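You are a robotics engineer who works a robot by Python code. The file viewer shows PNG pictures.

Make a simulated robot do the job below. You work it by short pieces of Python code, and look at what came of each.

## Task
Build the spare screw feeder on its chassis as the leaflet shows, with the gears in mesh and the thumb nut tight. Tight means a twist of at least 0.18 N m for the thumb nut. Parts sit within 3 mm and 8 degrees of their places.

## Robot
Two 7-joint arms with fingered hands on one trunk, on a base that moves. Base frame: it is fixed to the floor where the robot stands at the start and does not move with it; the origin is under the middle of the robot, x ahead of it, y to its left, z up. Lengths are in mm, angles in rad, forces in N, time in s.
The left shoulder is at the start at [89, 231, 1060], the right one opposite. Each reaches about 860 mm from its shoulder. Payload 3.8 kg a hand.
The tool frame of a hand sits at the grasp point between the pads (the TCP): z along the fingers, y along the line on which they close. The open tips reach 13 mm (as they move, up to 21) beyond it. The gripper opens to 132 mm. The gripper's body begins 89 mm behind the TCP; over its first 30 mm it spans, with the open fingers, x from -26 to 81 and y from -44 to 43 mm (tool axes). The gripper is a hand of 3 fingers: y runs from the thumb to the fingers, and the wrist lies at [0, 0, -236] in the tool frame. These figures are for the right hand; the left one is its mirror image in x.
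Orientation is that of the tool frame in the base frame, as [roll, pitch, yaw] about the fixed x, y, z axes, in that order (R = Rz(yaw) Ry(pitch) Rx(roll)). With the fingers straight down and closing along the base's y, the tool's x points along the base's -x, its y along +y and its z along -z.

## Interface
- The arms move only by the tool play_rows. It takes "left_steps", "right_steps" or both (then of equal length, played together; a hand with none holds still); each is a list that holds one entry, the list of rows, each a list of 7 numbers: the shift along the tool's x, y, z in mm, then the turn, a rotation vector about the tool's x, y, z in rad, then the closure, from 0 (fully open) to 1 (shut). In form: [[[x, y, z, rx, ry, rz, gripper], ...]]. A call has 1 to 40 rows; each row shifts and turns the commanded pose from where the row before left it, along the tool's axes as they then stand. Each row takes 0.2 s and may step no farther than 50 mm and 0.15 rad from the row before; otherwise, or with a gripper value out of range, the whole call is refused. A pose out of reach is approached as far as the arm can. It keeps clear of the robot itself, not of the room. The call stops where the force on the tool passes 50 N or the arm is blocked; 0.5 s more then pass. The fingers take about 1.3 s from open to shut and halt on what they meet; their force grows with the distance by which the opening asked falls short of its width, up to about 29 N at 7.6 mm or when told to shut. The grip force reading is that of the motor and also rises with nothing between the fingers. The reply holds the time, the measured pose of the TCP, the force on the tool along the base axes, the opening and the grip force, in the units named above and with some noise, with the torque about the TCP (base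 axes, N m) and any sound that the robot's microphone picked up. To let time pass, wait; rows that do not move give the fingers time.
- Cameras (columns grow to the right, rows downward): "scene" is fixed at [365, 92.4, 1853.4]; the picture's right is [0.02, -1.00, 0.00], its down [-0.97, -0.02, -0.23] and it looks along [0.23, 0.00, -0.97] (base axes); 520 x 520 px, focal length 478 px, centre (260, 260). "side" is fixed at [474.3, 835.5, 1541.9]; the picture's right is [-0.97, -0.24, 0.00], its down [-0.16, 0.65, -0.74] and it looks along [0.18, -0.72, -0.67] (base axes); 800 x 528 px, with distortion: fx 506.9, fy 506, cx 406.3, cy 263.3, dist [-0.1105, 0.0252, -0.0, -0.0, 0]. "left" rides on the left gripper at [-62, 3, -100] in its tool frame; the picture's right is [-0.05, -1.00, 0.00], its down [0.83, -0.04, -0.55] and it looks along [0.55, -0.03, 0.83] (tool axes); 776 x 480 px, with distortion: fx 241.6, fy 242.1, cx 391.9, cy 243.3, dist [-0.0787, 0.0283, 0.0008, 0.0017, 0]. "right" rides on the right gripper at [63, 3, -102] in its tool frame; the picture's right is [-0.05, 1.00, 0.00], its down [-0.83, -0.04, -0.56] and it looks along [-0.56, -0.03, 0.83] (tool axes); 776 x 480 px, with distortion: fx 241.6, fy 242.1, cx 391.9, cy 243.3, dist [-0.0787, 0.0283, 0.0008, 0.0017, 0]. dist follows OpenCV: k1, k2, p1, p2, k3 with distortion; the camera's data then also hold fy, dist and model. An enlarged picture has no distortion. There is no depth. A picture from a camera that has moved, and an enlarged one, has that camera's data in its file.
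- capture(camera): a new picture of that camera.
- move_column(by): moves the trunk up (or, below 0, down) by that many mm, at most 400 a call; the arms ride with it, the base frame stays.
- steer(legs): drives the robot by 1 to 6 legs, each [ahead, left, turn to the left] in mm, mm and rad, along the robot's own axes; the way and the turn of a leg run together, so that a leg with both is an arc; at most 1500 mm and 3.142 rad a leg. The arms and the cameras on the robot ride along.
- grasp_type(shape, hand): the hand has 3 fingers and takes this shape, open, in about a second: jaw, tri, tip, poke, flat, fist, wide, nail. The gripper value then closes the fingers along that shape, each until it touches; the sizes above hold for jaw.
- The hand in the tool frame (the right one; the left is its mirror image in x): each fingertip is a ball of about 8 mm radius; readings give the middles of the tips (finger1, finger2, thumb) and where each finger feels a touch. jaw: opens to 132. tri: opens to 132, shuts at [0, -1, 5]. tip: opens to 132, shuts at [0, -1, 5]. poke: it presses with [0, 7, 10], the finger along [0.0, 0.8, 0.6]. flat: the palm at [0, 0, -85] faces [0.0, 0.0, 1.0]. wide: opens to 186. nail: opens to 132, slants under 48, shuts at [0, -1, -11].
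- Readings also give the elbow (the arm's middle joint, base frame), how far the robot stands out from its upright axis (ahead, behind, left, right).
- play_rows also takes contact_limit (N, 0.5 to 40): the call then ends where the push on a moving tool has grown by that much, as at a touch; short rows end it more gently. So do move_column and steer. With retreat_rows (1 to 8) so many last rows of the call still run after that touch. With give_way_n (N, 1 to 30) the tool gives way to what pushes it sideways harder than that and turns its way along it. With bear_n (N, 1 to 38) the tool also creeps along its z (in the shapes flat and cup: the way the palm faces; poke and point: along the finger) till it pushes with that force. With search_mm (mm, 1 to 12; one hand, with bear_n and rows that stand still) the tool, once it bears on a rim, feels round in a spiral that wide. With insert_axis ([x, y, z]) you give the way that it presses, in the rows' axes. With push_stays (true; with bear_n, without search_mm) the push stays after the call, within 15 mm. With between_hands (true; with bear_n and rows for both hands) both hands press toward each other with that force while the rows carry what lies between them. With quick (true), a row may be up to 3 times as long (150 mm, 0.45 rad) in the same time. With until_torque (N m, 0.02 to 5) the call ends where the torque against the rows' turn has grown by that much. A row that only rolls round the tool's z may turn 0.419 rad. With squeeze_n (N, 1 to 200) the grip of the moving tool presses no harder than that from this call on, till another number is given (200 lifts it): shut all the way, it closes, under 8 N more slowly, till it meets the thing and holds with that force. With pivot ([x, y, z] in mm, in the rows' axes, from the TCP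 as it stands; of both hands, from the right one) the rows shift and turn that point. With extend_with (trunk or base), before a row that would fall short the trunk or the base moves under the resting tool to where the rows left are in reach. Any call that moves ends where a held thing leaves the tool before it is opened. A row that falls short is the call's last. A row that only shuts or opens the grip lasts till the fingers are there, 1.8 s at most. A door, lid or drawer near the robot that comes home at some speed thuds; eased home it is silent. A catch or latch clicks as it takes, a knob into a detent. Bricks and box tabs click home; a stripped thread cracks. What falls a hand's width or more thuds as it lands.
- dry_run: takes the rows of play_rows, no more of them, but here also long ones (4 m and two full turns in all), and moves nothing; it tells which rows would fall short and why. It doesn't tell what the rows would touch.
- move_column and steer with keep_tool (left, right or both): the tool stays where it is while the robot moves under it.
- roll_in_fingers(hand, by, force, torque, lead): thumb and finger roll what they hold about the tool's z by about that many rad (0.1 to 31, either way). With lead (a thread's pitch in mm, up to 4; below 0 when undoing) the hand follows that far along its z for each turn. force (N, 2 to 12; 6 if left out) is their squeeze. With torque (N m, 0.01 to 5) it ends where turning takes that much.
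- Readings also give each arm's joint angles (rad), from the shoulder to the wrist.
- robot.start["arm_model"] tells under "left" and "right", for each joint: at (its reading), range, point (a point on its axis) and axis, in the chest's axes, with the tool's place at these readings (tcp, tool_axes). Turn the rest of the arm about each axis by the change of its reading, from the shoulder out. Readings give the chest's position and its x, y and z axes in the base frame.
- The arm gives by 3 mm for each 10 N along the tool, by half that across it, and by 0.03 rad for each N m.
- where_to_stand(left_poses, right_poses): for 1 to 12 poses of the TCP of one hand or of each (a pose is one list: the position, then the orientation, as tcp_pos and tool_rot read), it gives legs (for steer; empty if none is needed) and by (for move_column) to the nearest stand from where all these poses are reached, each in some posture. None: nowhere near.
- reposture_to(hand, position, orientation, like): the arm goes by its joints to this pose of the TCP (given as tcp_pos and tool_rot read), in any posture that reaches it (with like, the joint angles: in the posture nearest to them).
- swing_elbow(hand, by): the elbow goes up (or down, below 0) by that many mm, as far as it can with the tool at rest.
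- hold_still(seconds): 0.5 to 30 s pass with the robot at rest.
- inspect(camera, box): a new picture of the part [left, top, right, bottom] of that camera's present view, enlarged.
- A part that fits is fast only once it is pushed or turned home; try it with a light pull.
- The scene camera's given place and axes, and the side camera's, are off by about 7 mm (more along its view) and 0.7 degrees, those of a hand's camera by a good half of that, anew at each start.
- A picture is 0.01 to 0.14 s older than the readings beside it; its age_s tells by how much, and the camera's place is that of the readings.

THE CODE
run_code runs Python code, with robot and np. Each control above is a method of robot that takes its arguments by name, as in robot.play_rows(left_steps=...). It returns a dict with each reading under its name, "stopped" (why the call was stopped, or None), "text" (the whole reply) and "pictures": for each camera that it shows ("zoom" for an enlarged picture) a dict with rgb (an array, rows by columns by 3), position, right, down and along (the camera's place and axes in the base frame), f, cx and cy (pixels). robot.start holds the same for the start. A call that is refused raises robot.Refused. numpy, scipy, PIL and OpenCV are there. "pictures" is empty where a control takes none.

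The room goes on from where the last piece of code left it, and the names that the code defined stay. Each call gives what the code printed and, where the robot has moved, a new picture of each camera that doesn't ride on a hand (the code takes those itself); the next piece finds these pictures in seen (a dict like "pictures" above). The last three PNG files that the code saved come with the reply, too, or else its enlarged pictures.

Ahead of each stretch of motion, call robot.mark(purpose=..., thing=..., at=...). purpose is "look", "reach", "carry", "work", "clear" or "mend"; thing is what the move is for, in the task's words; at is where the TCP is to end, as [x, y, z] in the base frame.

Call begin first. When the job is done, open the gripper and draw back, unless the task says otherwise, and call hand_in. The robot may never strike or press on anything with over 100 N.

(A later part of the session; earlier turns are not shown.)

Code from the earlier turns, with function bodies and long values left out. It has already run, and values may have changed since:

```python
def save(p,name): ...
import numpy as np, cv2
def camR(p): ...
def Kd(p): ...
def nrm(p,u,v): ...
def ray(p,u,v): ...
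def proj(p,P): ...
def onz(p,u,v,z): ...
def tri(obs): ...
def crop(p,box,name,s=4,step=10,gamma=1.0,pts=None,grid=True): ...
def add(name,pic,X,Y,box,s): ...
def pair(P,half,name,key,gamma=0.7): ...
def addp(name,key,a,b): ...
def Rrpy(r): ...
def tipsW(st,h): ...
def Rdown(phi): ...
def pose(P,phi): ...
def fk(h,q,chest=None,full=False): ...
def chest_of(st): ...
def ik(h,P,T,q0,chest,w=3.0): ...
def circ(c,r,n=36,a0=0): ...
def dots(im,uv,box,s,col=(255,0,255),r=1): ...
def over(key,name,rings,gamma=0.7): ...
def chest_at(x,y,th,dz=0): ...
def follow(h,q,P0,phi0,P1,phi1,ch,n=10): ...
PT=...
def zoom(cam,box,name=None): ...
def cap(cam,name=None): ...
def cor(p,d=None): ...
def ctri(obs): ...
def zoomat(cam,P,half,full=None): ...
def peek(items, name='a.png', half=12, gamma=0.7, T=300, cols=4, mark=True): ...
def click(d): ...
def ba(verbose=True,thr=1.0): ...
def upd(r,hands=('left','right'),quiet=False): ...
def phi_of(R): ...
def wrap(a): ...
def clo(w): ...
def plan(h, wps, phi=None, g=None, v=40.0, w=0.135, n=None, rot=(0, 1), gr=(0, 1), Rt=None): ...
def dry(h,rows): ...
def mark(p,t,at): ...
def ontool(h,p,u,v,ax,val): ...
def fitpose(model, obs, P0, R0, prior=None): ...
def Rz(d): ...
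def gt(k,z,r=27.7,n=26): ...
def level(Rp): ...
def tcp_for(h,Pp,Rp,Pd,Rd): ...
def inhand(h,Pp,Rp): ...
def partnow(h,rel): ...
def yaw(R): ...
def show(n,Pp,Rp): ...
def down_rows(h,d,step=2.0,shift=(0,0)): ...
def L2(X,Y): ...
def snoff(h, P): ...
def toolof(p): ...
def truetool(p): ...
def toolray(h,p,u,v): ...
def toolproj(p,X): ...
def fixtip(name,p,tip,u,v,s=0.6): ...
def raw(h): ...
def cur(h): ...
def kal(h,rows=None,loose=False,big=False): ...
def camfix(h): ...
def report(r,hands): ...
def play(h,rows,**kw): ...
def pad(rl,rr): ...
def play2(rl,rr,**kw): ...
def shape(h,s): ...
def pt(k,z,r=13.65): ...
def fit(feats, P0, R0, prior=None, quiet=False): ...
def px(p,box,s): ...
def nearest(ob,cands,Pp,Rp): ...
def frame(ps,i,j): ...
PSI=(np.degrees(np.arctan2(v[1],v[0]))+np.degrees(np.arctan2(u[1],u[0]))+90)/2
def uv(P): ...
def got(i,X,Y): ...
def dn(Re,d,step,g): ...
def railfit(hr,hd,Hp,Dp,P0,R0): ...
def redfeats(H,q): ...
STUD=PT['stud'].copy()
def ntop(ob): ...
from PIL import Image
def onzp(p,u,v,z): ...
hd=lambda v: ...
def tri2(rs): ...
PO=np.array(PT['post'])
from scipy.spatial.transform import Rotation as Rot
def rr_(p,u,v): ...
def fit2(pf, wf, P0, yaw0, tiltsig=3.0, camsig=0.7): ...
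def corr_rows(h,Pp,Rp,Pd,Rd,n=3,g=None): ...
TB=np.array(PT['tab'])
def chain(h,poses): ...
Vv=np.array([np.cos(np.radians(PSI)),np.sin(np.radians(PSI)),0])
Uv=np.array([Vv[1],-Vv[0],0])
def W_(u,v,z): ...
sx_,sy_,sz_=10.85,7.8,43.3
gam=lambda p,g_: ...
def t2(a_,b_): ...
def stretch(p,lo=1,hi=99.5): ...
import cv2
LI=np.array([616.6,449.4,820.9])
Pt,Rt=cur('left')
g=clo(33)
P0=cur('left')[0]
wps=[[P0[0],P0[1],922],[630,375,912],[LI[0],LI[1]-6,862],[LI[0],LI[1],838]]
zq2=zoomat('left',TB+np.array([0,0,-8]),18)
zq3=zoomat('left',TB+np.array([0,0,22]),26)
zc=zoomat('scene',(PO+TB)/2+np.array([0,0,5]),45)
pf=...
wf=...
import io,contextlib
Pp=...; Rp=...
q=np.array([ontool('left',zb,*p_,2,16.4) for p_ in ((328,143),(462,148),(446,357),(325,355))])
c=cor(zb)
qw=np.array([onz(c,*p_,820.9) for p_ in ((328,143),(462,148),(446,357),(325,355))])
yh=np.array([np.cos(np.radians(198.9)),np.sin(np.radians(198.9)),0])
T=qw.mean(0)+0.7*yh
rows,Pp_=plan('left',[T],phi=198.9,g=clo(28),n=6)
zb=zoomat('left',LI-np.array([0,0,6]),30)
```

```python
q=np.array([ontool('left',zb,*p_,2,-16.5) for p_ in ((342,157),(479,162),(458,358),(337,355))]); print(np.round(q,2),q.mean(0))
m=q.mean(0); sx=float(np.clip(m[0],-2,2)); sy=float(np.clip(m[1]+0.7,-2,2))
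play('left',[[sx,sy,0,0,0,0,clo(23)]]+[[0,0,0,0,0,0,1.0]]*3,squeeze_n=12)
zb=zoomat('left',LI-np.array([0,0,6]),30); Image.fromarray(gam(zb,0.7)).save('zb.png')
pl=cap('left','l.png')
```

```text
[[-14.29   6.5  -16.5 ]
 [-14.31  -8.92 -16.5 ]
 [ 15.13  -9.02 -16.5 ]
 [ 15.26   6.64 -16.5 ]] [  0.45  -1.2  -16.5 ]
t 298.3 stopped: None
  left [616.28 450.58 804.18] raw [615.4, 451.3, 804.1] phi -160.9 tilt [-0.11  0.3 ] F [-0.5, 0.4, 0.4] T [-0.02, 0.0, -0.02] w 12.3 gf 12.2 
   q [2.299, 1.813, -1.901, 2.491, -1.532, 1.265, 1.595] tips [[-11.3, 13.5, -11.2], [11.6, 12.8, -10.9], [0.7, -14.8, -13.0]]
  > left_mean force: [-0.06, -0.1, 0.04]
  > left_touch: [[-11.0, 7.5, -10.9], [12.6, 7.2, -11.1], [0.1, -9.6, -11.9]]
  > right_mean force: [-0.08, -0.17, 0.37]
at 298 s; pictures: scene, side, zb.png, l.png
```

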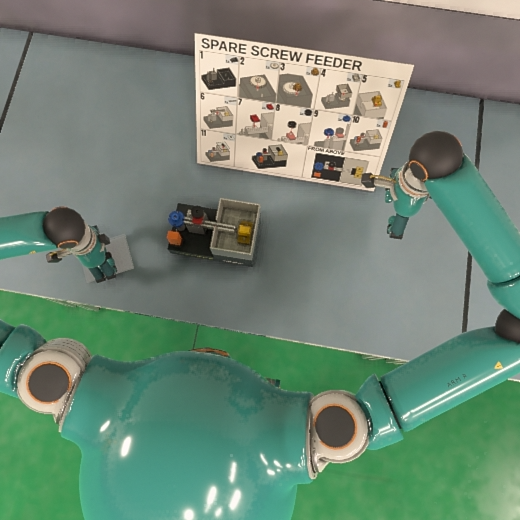

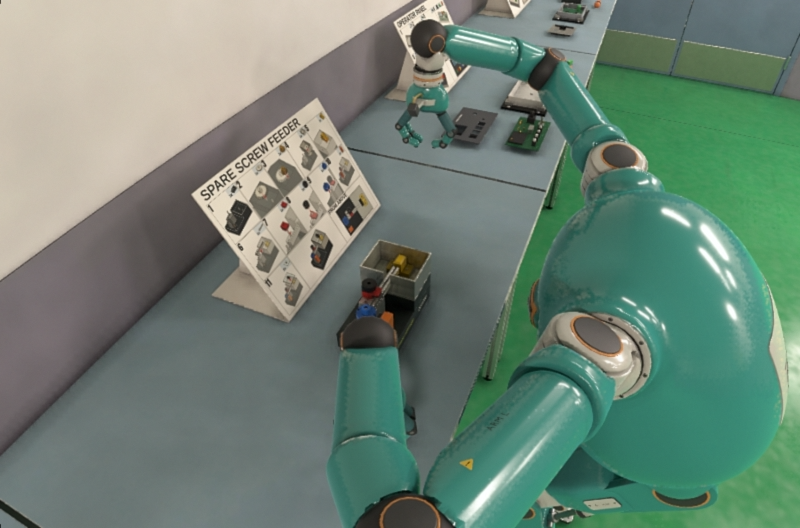

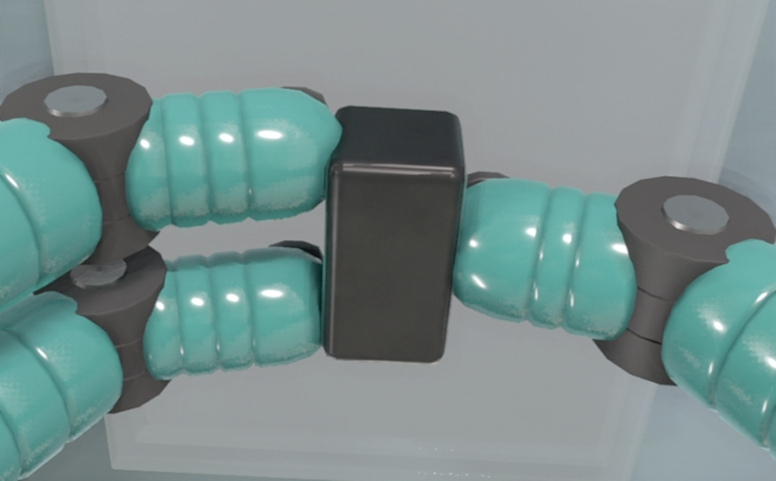

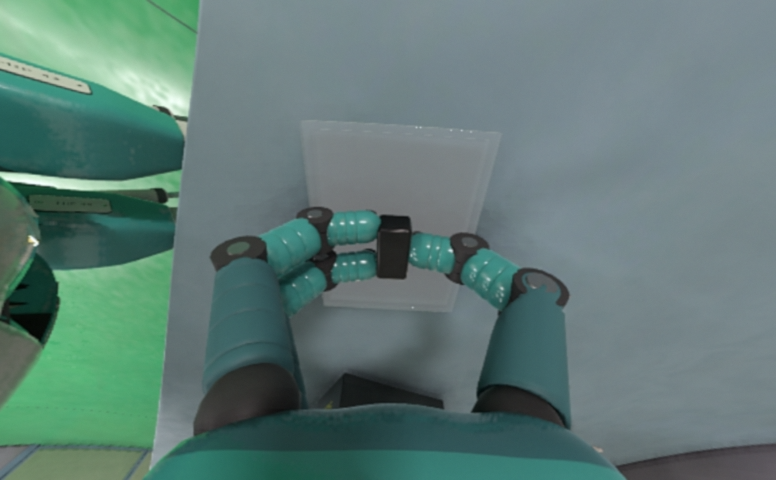

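```python
HC=np.mean([PT['HH%d'%i] for i in range(4)],0); print(HC,uv(HC))
ph=PSI+270+0.1
yh=np.array([np.cos(np.radians(ph)),np.sin(np.radians(ph)),0])
T=HC+0.7*yh; T[2]=933
mark('carry','lid',[T[0],T[1],918.8])
P0=cur('left')[0]
wps=[[P0[0],P0[1],838],[622,412,925],[640,300,962],[T[0]-2,T[1]+16,958],T]
rows,Pp_=plan('left',wps,phi=(ph,ph-(hd(cur('left')[1][:,1])%360)),g=1.0,v=32,rot=(0.15,0.9))
print(len(rows),np.round(Pp_[-6:],1)); dry('left',rows)
rep=robot.dry_run(left_steps=[rows])['text']
if 'every row is in reach' in rep:
    play('left',rows)
    pl=cap('left','l.png')
    zc=zoomat('scene',HC+np.array([0,0,8]),80); Image.fromarray(gam(zc,0.8)).save('zc.png')
    zs=zoomat('side',HC+np.array([0,0,8]),70); Image.fromarray(gam(zs,0.8)).save('zs.png')
```

```text
[661.11 151.19 917.75] [ -0.24   0.3  917.75]
18 [[651.6 220.2 961. ]
 [655.8 190.4 959.9]
 [659.  166.6 958. ]
 [660.4 155.4 945.9]
 [660.9 151.5 936.3]
 [661.  150.5 933. ]]
dry: every row is in reach
left fingertips at the last pose, as now bent (base frame): [[645.0, 140.0, 945.0], [669.0, 136.0, 945.0], [662.0, 165.0, 947.0]]
t 302.3 stopped: None
  left [658.38 149.61 934.72] raw [657.5, 150.1, 934.8] phi -99.4 tilt [ 0.09 -0.07] F [0.1, -0.2, -0.5] T [0.01, -0.05, 0.0] w 11.7 gf 12.1 
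   q [2.627, 0.827, -1.721, 1.831, -1.035, 1.326, 2.976] tips [[-11.3, 13.5, -11.2], [11.6, 12.8, -10.9], [0.7, -14.8, -13.0]]
  > left_touch: [[-11.4, 6.8, -11.2], [12.0, 7.2, -12.1], [0.2, -9.6, -12.0]]
at 302 s; pictures: scene, side, l.png, zc.png, zs.png
```

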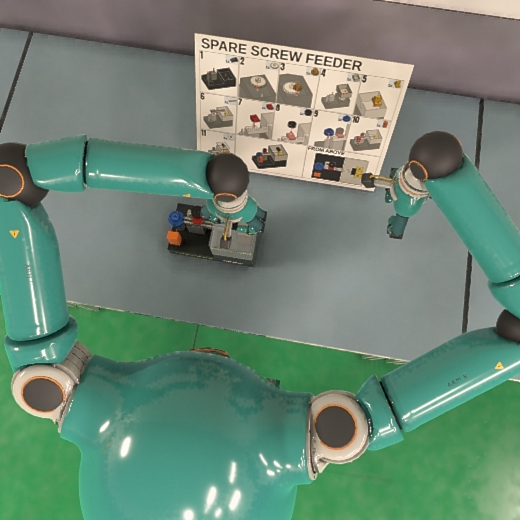

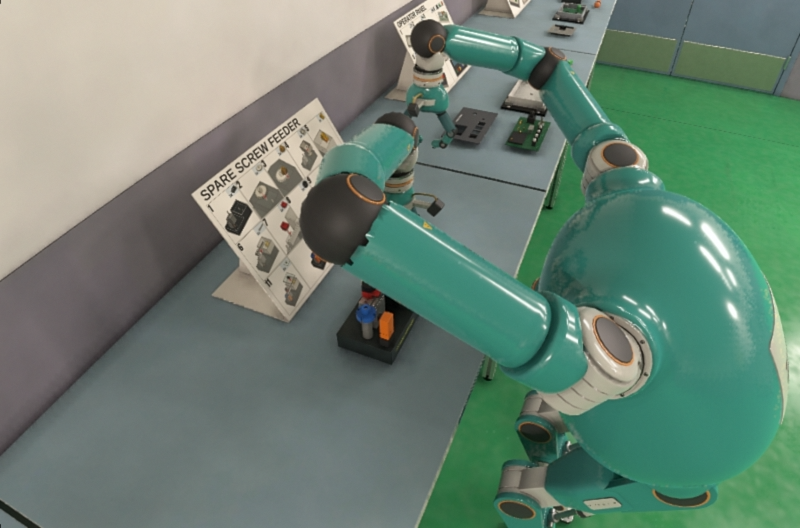

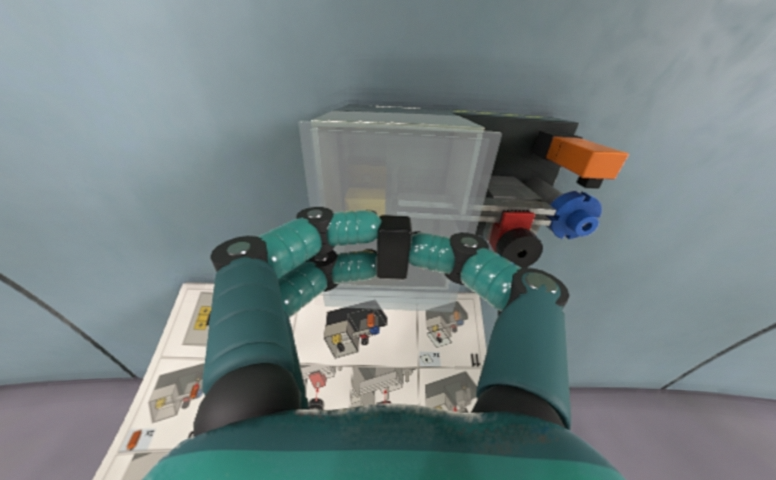

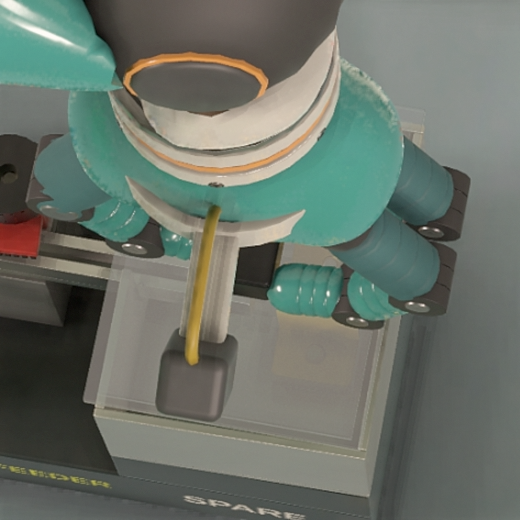

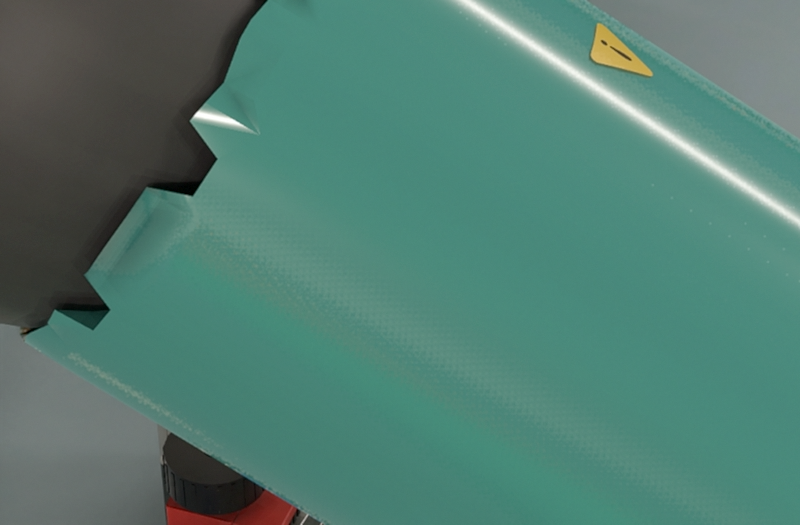

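```python
def tiles(items,name,half=12,T=400,cols=3):
    out=[];ims=[]
    for cam,Pw in items:
        p=zoomat(cam,Pw,half); h_,w_=p['rgb'].shape[:2]; s=min(h_,w_); l=(w_-s)//2; t=(h_-s)//2
        x=p['rgb'][t:t+s,l:l+s].astype(float); a_,b_=np.percentile(x,[1,99.7]); x=np.clip((x-a_)/(b_-a_),0,1)**0.9*255
        ims.append(cv2.resize(x.astype(np.uint8),(T,T),interpolation=cv2.INTER_AREA)); out.append((cam,p,l,t,s/T))
    while len(ims)%cols: ims.append(np.zeros((T,T,3),np.uint8))
    Image.fromarray(np.vstack([np.hstack(ims[i:i+cols]) for i in range(0,len(ims),cols)])).save(name)
    def get(X,Y):
        i=int(Y//T)*cols+int(X//T); cam,p,l,t,k=out[i]; return cam,p,l+(X%T)*k,t+(Y%T)*k
    return get
up=np.array([0,0,8.0])
G=tiles([('left',PT['HH3']+up),('left',PT['HH0']+up),('left',PT['HH2']+up),('left',PT['HH1']+up),('scene',PT['HH0']+up),('scene',PT['HH3']+up),('scene',PT['HH2']+up),('left',np.array([STUD[0],STUD[1],924.5])),('left',LI*0+HC+np.array([0,0,30]))],'a.png',half=14)
```

```text
at 302 s; pictures: a.png
```

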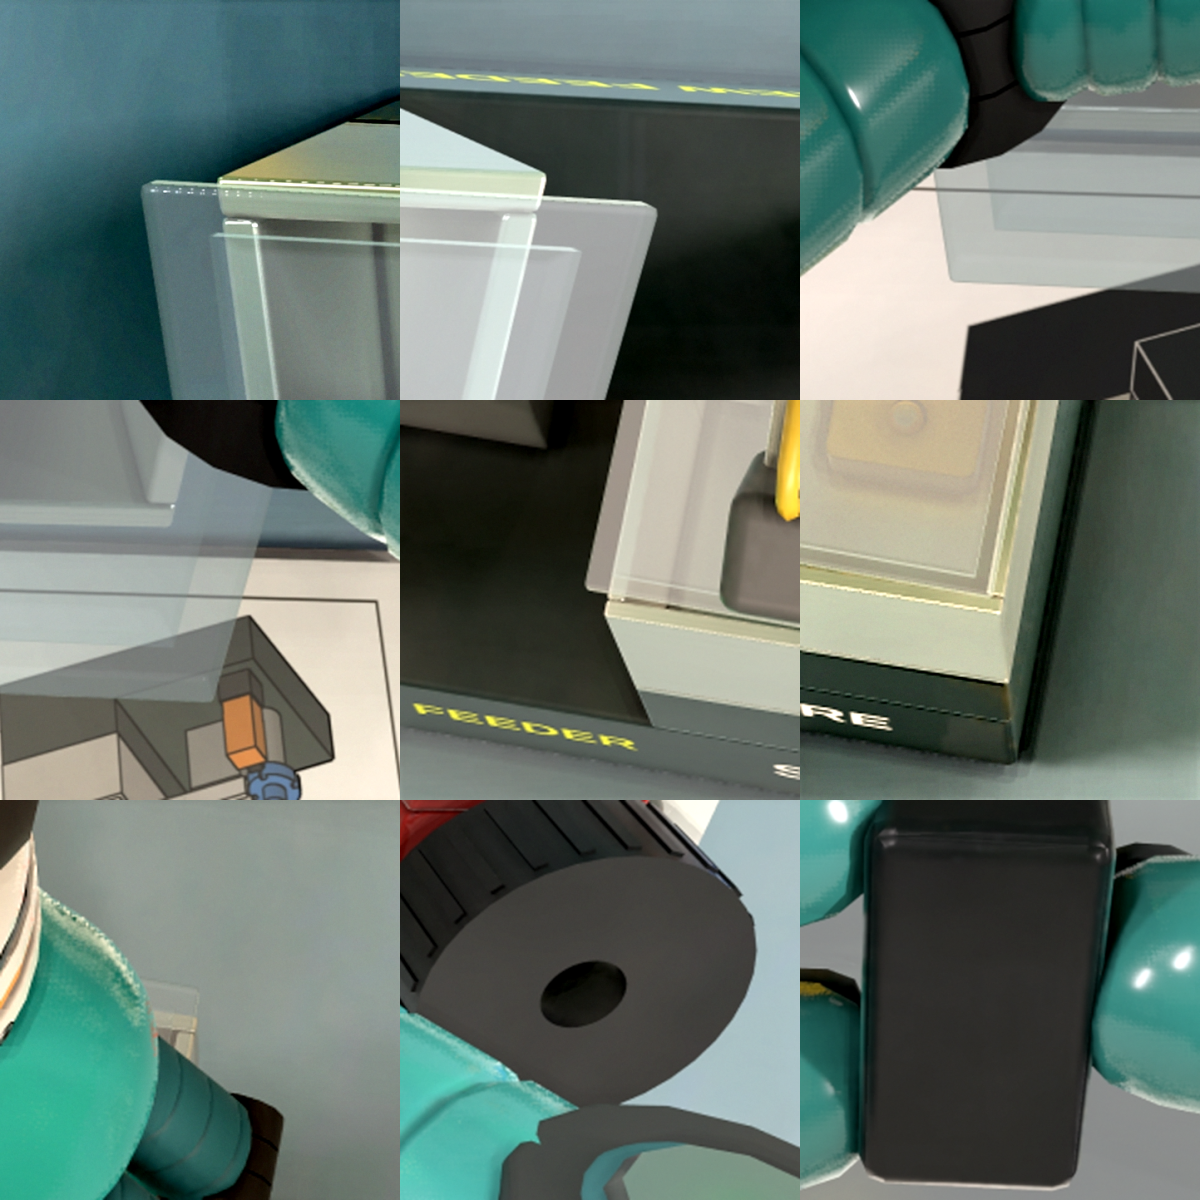

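```python
a_,b_=42.35,54.75
pf=[G(142,186)+((a_,-b_,0),.25),G(657,208)+((-a_,-b_,0),.25),G(951,281)+((a_,b_,0),.25),G(215,701)+((-a_,b_,0),.25),G(585,585)+((-a_,-b_,0),.25),G(988,590)+((a_,-b_,0),.5),G(199,987)+((a_,b_,0),.25)]
wf=[G(219,179)+(PT['HH3'],.25),G(547,176)+(PT['HH0'],.25),G(1061,131)+(PT['HH2'],.4),G(172,526)+(PT['HH1'],.25),G(604,614)+(PT['HH0'],.25),G(1003,612)+(PT['HH3'],.25),G(198,1016)+(PT['HH2'],.25),G(584,994)+([STUD[0],STUD[1],924.5],.5)]
Pp,Rp=fit2(pf,wf,[HC[0],HC[1],937],PSI-90,tiltsig=3,camsig=1.0)
print('uv',uv(Pp),'target',uv(HC),'yaw err',hd(Rp[:,0])-(PSI-90),'lean',np.degrees(Rp[:,2]@Uv),np.degrees(Rp[:,2]@Vv))
Hh=np.array([PT['HH%d'%i] for i in range(4)]); print('hopper yaw',hd(Hh[1]-Hh[0]),hd(Hh[2]-Hh[3]),hd(Hh[3]-Hh[0])+90,hd(Hh[2]-Hh[1])+90)
```

```text
p left [ 42.4 -54.8   0. ] 0.21
   p left [-42.4 -54.8   0. ] 0.42
   p left [42.4 54.8  0. ] 0.15
   p left [-42.4  54.8   0. ] 0.19
   p scene [-42.4 -54.8   0. ] 0.23
   p scene [ 42.4 -54.8   0. ] 1.05
   p scene [42.4 54.8  0. ] 0.4
   w left [600.6 117.9 917.9] 0.64
   w left [613.6 201.5 917.6] 0.43
   w left [708.6 100.8 917.7] 4.27
   w left [721.7 184.5 917.7] 0.1
   w scene [613.6 201.5 917.6] 0.18
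   w scene [600.6 117.9 917.9] 0.53
   w scene [708.6 100.8 917.7] 0.2
   w left [688.8 230.2 924.5] 0.42
pos [659.51 151.14 938.44] +- [0.2  0.15 0.4  0.33 0.25 0.1 ] yaw -99.56 z axis [-0.01 -0.01  1.  ] {'left': array([0.42, 0.61, 0.86]), 'scene': array([ 0.04, -0.23,  0.  ])}
uv [  0.06  -1.27 938.44] target [ -0.24   0.3  917.75] yaw err -0.40602406444135397 lean 0.6120502732124155 -0.2190098900395768
hopper yaw -8.950966270301418 -9.016002362130887 -8.8558124725499 -8.901500602373076
at 302 s; pictures: none, as the robot has not moved
```

```python
pf2=[f for i,f in enumerate(pf) if i!=5]; wf2=[f for i,f in enumerate(wf) if i!=2]
Pp,Rp=fit2(pf2,wf2,[HC[0],HC[1],937],PSI-90,tiltsig=3,camsig=1.0)
print('uv',uv(Pp),'target',uv(HC),'yaw err',hd(Rp[:,0])-(-98.95),'lean',np.degrees(Rp[:,2]@Uv),np.degrees(Rp[:,2]@Vv))
Rd=Rot.from_euler('z',-98.95,degrees=True).as_matrix()
rows=corr_rows('left',Pp,Rp,np.array([HC[0],HC[1],926.5]),Rd,3); print(np.round(rows,3)); 
Pt,Rt=cur('left'); dry('left',rows+dn(Rt,7,1.4,1.0))
```

```text
p left [ 42.4 -54.8   0. ] 0.13
   p left [-42.4 -54.8   0. ] 0.21
   p left [42.4 54.8  0. ] 0.05
   p left [-42.4  54.8   0. ] 0.06
   p scene [-42.4 -54.8   0. ] 0.19
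   p scene [42.4 54.8  0. ] 0.27
   w left [600.6 117.9 917.9] 0.13
   w left [613.6 201.5 917.6] 0.11
   w left [721.7 184.5 917.7] 0.27
   w scene [613.6 201.5 917.6] 0.15
   w scene [600.6 117.9 917.9] 0.43
   w scene [708.6 100.8 917.7] 0.3
   w left [688.8 230.2 924.5] 0.3
pos [659.78 151.39 937.83] +- [0.2  0.15 0.42 0.33 0.26 0.11] yaw -99.49 z axis [-0.01 -0.01  1.  ] {'left': array([0.76, 1.03, 0.31]), 'scene': array([ 0.08, -0.14,  0.01])}
uv [ -0.22  -1.04 937.83] target [ -0.24   0.3  917.75] yaw err -0.5438400764927707 lean 0.8853153674167282 -0.312529560804772
[[ 0.44  0.01  3.76 -0.01 -0.   -0.    1.  ]
 [ 0.45 -0.01  3.76 -0.01 -0.   -0.    1.  ]
 [ 0.46 -0.03  3.76 -0.01 -0.   -0.    1.  ]]
dry: every row is in reach
left fingertips at the last pose, as now bent (base frame): [[647.0, 139.0, 927.0], [671.0, 136.0, 927.0], [663.0, 165.0, 929.0]]
at 302 s; pictures: scene, side
```

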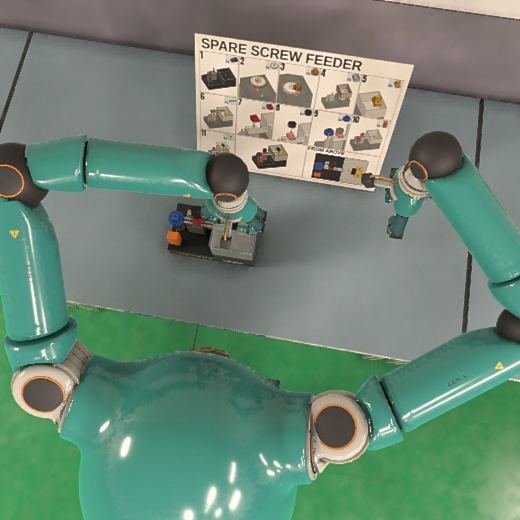

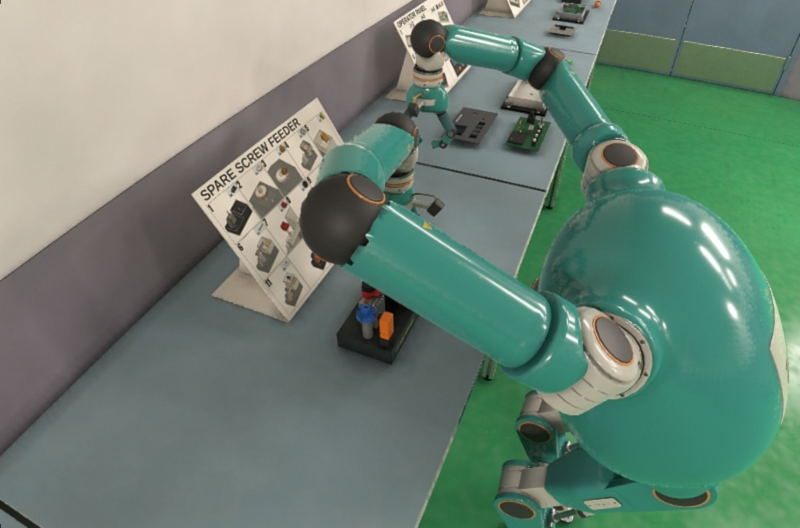

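```python
play('left',rows)
up=np.array([0,0,4.0])
G=tiles([('left',PT['HH3']+up),('left',PT['HH0']+up),('left',PT['HH2']+up),('left',PT['HH1']+up),('scene',PT['HH0']+up),('scene',PT['HH3']+up)],'a.png',half=11)
```

```text
t 303.2 stopped: None
  left [660.34 149.32 923.2 ] raw [661.1, 150.5, 923.4] phi -98.8 tilt [ 0.08 -1.1 ] F [0.3, -0.3, -1.4] T [0.04, 0.0, 0.01] w 11.7 gf 11.8 
   q [2.608, 0.833, -1.728, 1.848, -1.059, 1.29, 2.993] tips [[-11.3, 13.5, -11.2], [12.7, 13.2, -12.7], [-0.1, -14.9, -12.2]]
  > left_touch: [[-12.2, 7.0, -10.9], [12.1, 6.7, -11.9], [-0.1, -9.0, -12.1]]
at 303 s; pictures: scene, side, a.png
```

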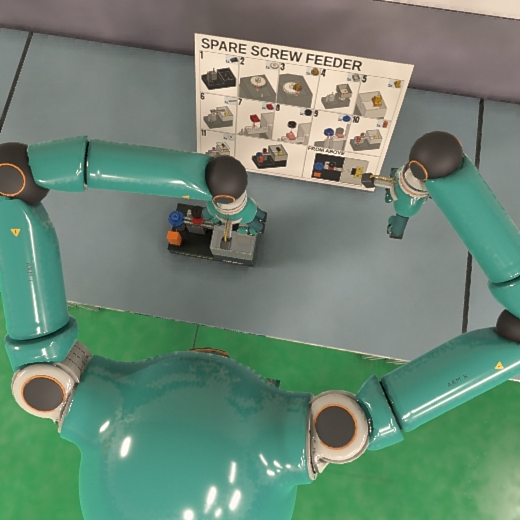

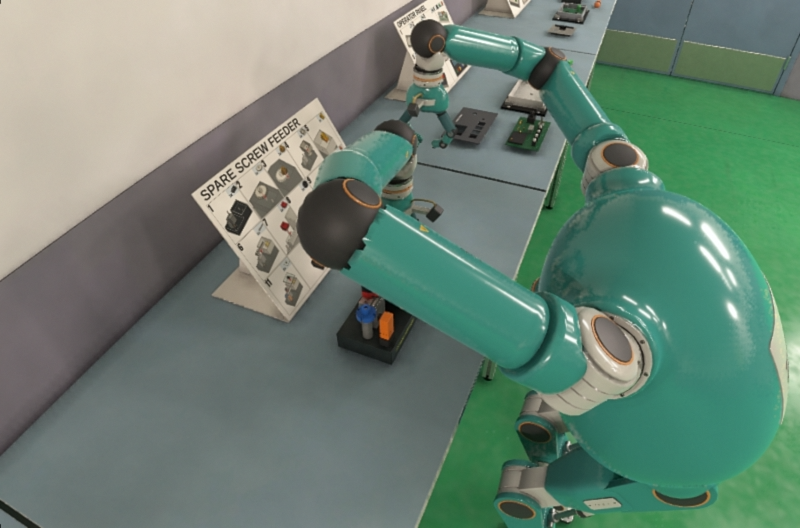

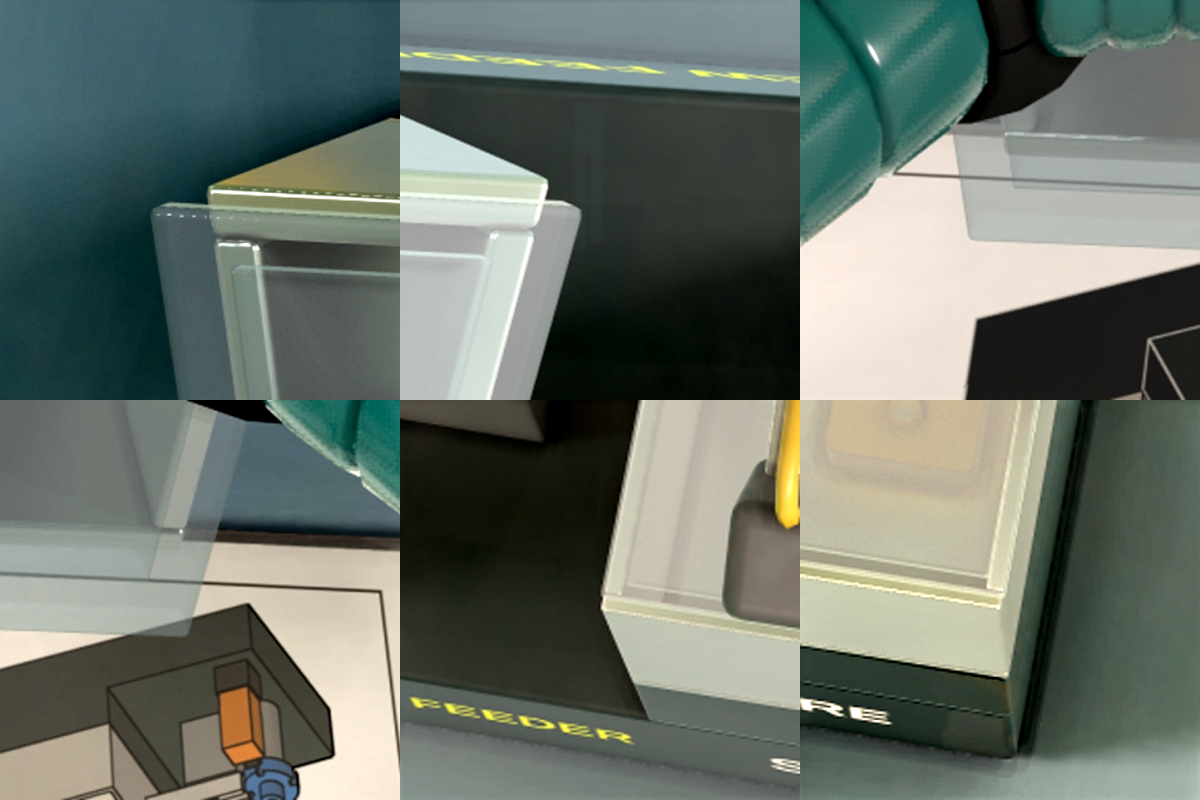

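```python
pf=[G(151,208)+((a_,-b_,0),.2),G(582,208)+((-a_,-b_,0),.2),G(969,239)+((a_,b_,0),.2),G(187,636)+((-a_,b_,0),.2),G(603,592)+((-a_,-b_,0),.5),G(1003,592)+((a_,-b_,0),.5)]
wf=[G(208,188)+(PT['HH3'],.2),G(548,181)+(PT['HH0'],.2),G(1007,151)+(PT['HH2'],.4),G(181,545)+(PT['HH1'],.3),G(602,608)+(PT['HH0'],.25),G(1002,607)+(PT['HH3'],.25)]
Pp,Rp=fit2(pf,wf,[HC[0],HC[1],926],PSI-90,tiltsig=3,camsig=1.0)
print('uv',uv(Pp),'target',uv(HC),'yaw err',hd(Rp[:,0])-(-98.95),'lean',np.degrees(Rp[:,2]@Uv),np.degrees(Rp[:,2]@Vv))
```

```text
p left [ 42.4 -54.8   0. ] 0.03
   p left [-42.4 -54.8   0. ] 0.08
   p left [42.4 54.8  0. ] 0.05
   p left [-42.4  54.8   0. ] 0.06
   p scene [-42.4 -54.8   0. ] 0.19
   p scene [ 42.4 -54.8   0. ] 0.49
   w left [600.6 117.9 917.9] 0.25
   w left [613.6 201.5 917.6] 0.11
   w left [708.6 100.8 917.7] 0.43
   w left [721.7 184.5 917.7] 0.61
   w scene [613.6 201.5 917.6] 0.16
   w scene [600.6 117.9 917.9] 0.22
pos [661.44 150.33 926.44] +- [0.19 0.16 0.35 0.28 0.21 0.1 ] yaw -98.85 z axis [-0.01  0.01  1.  ] {'left': array([0.51, 1.02, 1.24]), 'scene': array([0.09, 0.03, 0.02])}
uv [  0.55   0.77 926.44] target [ -0.24   0.3  917.75] yaw err 0.1026318202889911 lean -0.2537905274304434 -0.6701510758472923
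at 303 s; pictures: none, as the robot has not moved
```

```python
Pt,Rt=cur('left')
sh=-0.7*Uv-0.4*Vv+np.array([0,0,-0.8])
rv=Rt.T@(np.cross(Rp[:,2],[0,0,1])*0.5)
rows=[[float(x) for x in Rt.T@sh]+[float(x) for x in rv]+[1.0]]+dn(Rt,7.7,1.1,1.0)
play('left',rows,contact_limit=3)
up=np.array([0,0,2.0])
G=tiles([('left',PT['HH3']+up),('left',PT['HH0']+up),('left',PT['HH2']+up),('left',PT['HH1']+up),('scene',PT['HH0']+up),('scene',PT['HH3']+up)],'a.png',half=11)
```

```text
t 305.2 stopped: stopped in row 7 (left hand): the force on the tool changed by as much as was asked; the commanded pose now lies on the row's line, as far along as the tool got
  left [660.1  150.07 918.01] raw [660.2, 150.3, 917.7] phi -98.4 tilt [-0.35 -1.08] F [0.4, 0.6, 0.3] T [0.0, -0.01, -0.02] w 11.9 gf 11.9 
   q [2.597, 0.831, -1.733, 1.85, -1.063, 1.281, 2.998] tips [[-11.3, 13.5, -11.2], [12.7, 13.2, -12.7], [0.1, -15.2, -12.9]]
  > left_touch: [[-10.5, 6.8, -11.1], [12.0, 7.2, -11.8], [0.3, -9.3, -12.0]]
at 305 s; pictures: scene, side, a.png
```

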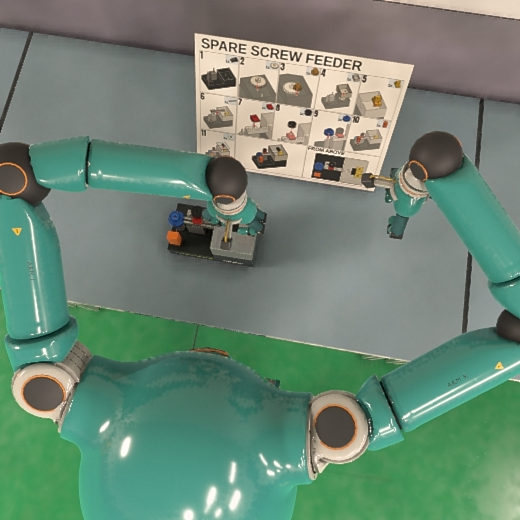

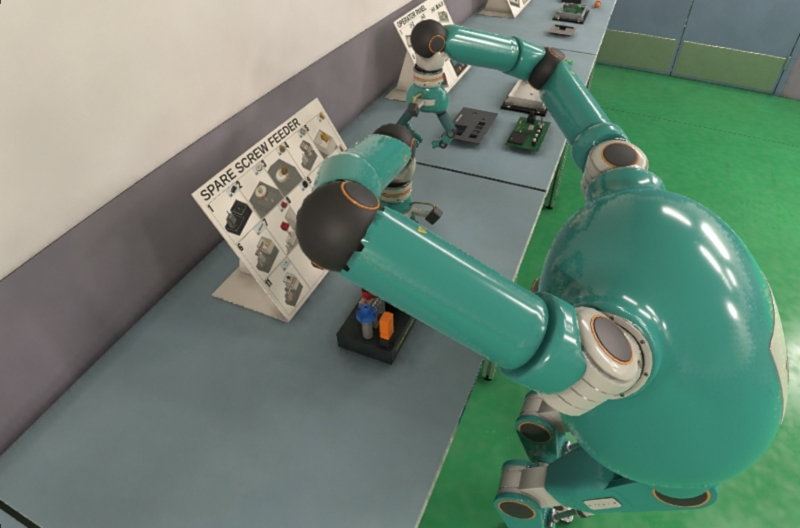

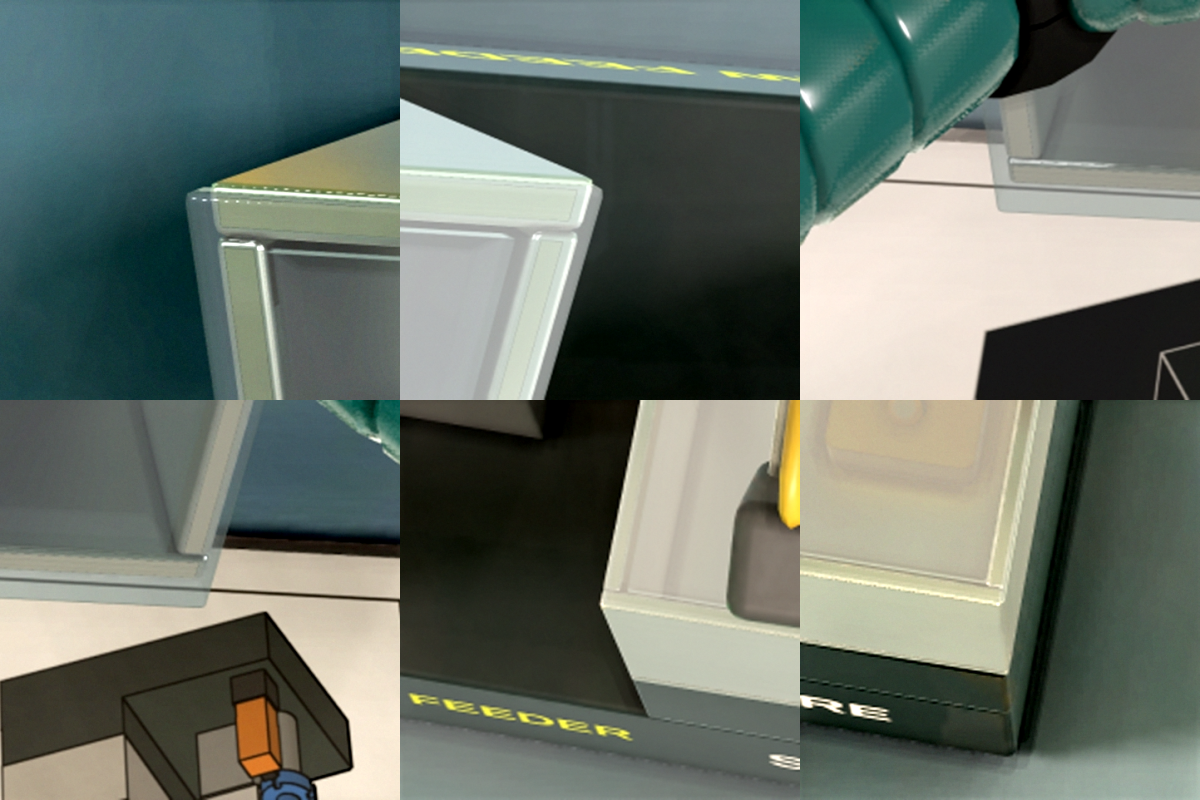

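```python
pf=[G(187,194)+((a_,-b_,0),.2),G(603,191)+((-a_,-b_,0),.2),G(997,210)+((a_,b_,0),.2),G(205,606)+((-a_,b_,0),.2)]
wf=[G(214,185)+(PT['HH3'],.2),G(591,179)+(PT['HH0'],.2),G(1008,181)+(PT['HH2'],.3),G(201,578)+(PT['HH1'],.3)]
Pp,Rp=fit2(pf,wf,[HC[0],HC[1],921],PSI-90,tiltsig=3,camsig=1.5)
print('uv',uv(Pp),'target',uv(HC),'yaw err',hd(Rp[:,0])-(-98.95),'lean',np.degrees(Rp[:,2]@Uv),np.degrees(Rp[:,2]@Vv))
```

```text
p left [ 42.4 -54.8   0. ] 0.01
   p left [-42.4 -54.8   0. ] 0.0
   p left [42.4 54.8  0. ] 0.02
   p left [-42.4  54.8   0. ] 0.02
   w left [600.6 117.9 917.9] 0.1
   w left [613.6 201.5 917.6] 0.28
   w left [708.6 100.8 917.7] 0.32
   w left [721.7 184.5 917.7] 0.18
pos [661.29 150.83 920.68] +- [0.2  0.18 0.34 0.29 0.22 0.1 ] yaw -98.72 z axis [-0.  0.  1.] {'left': array([ 0.81, -0.26, -0.34])}
uv [  0.09   0.55 920.68] target [ -0.24   0.3  917.75] yaw err 0.2348241680098937 lean -0.10956982566782675 -0.14671323280212728
at 305 s; pictures: none, as the robot has not moved
```

```python
mark('clear','lid',[720,520,990])
g=clo(32)
play('left',[[0,0,0,0,0,0,g]]*2)
P0=cur('left')[0]
wps=[[P0[0],P0[1],968],[675,260,995],[720,520,990]]
rows,Pp_=plan('left',wps,phi=(215,215-(hd(cur('left')[1][:,1])%360)),g=clo(100),rot=(0.25,1),gr=(0.3,1))
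rep=robot.dry_run(left_steps=[rows])['text']; print(rep, np.round(Pp_[:6],1))
if 'every row is in reach' in rep:
    play('left',rows)
    CC=W_(-50,0,885)
    zc=zoomat('scene',CC,115); Image.fromarray(gam(zc,0.8)).save('zc.png')
    zs=zoomat('side',CC,105); Image.fromarray(gam(zs,0.8)).save('zs.png')
    zl=zoom('scene',[240,135,375,195],'zl.png')
```

```text
t 306.8 stopped: None
  left [660.1  150.07 918.01] raw [659.5, 151.1, 918.6] phi -98.3 tilt [-0.35 -1.06] F [-0.4, 0.9, 1.4] T [0.05, 0.02, -0.01] w 31.5 gf 0.1 
   q [2.597, 0.831, -1.733, 1.848, -1.061, 1.283, 2.998] tips [[-11.8, 23.5, -11.5], [11.5, 24.1, -10.7], [0.3, -25.2, -12.7]]
  > left_mean force: [0.13, 0.03, 0.98]
  > left_touch: [-, -, [-0.4, -24.9, -2.6]]
  > right_mean force: [0.07, 0.08, -0.16]
every row is in reach
left fingertips at the last pose, as now bent (base frame): [[696.0, 517.0, 1002.0], [709.0, 497.0, 1002.0], [743.0, 535.0, 1003.0]] [[660.1 150.1 918. ]
 [660.1 150.1 923.1]
 [660.1 150.1 938.5]
 [660.1 150.1 964. ]
 [663.4 175.8 983.5]
 [668.4 213.  991.2]]
t 310.2 stopped: None
  left [720.92 519.32 991.  ] raw [721.2, 520.1, 991.5] phi -145.2 tilt [-0.11  0.43] F [0.3, 0.1, -0.6] T [0.0, -0.03, -0.01] w 98.7 gf 0.0 
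   q [2.468, 1.799, -1.581, 1.897, -1.192, 1.784, 1.396] tips [[-11.5, 56.8, 6.1], [12.2, 56.4, 6.0], [0.5, -58.6, 4.5]]
  > heard: snap
at 310 s; pictures: scene, side, zc.png, zs.png, zl.png
```

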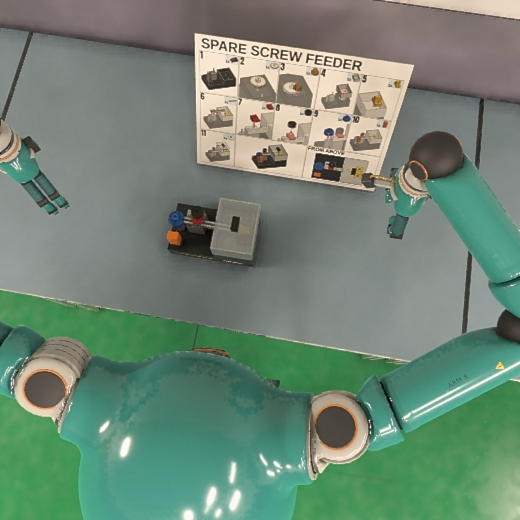

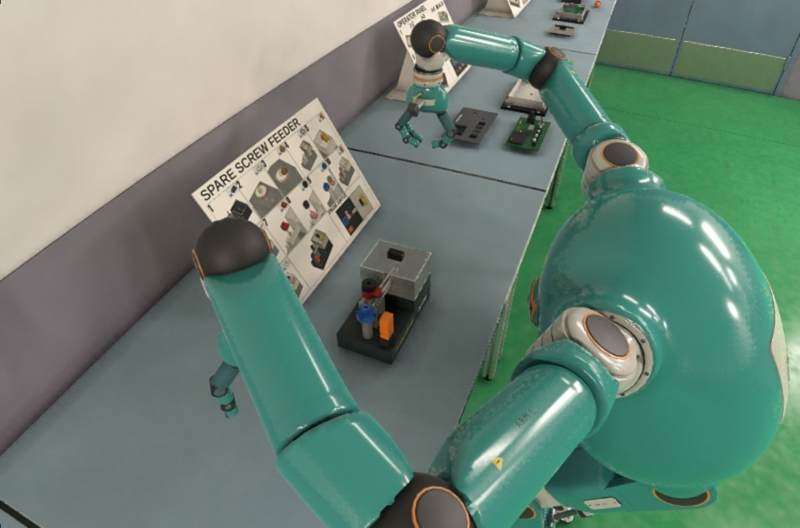

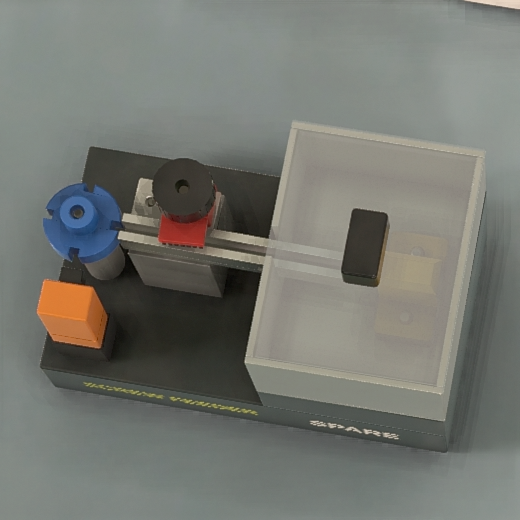

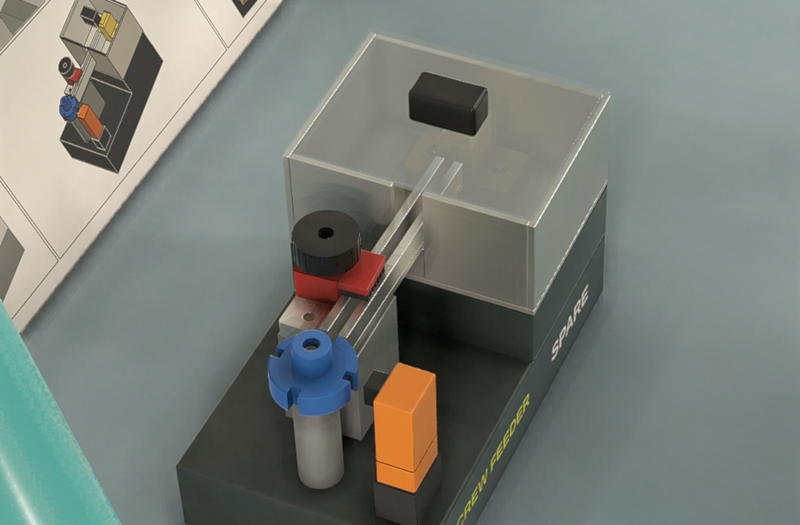

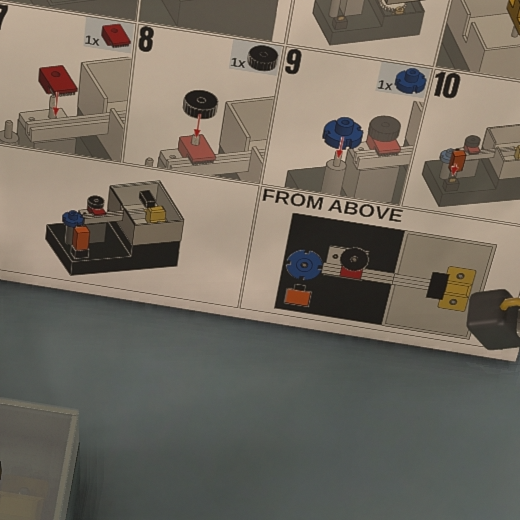

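```python
up=np.array([0,0,2.0])
G=tiles([('side',PT['HH0']+up),('side',PT['HH1']+up),('side',PT['HH2']+up),('side',PT['HH3']+up),('scene',PT['HH0']+up),('scene',PT['HH1']+up),('scene',PT['HH2']+up),('scene',PT['HH3']+up)],'a.png',half=11,T=350,cols=4)
G2=tiles([('side',HC+np.array([0,0,12])),('scene',HC+np.array([0,0,12])),('side',TB+np.array([0,0,12])),('side',PO+np.array([0,0,-6])),('side',STUD+np.array([0,0,-10])),('scene',STUD+np.array([-8,0,-10]))],'b.png',half=27,T=460,cols=3)
```

```text
at 310 s; pictures: a.png, b.png
```

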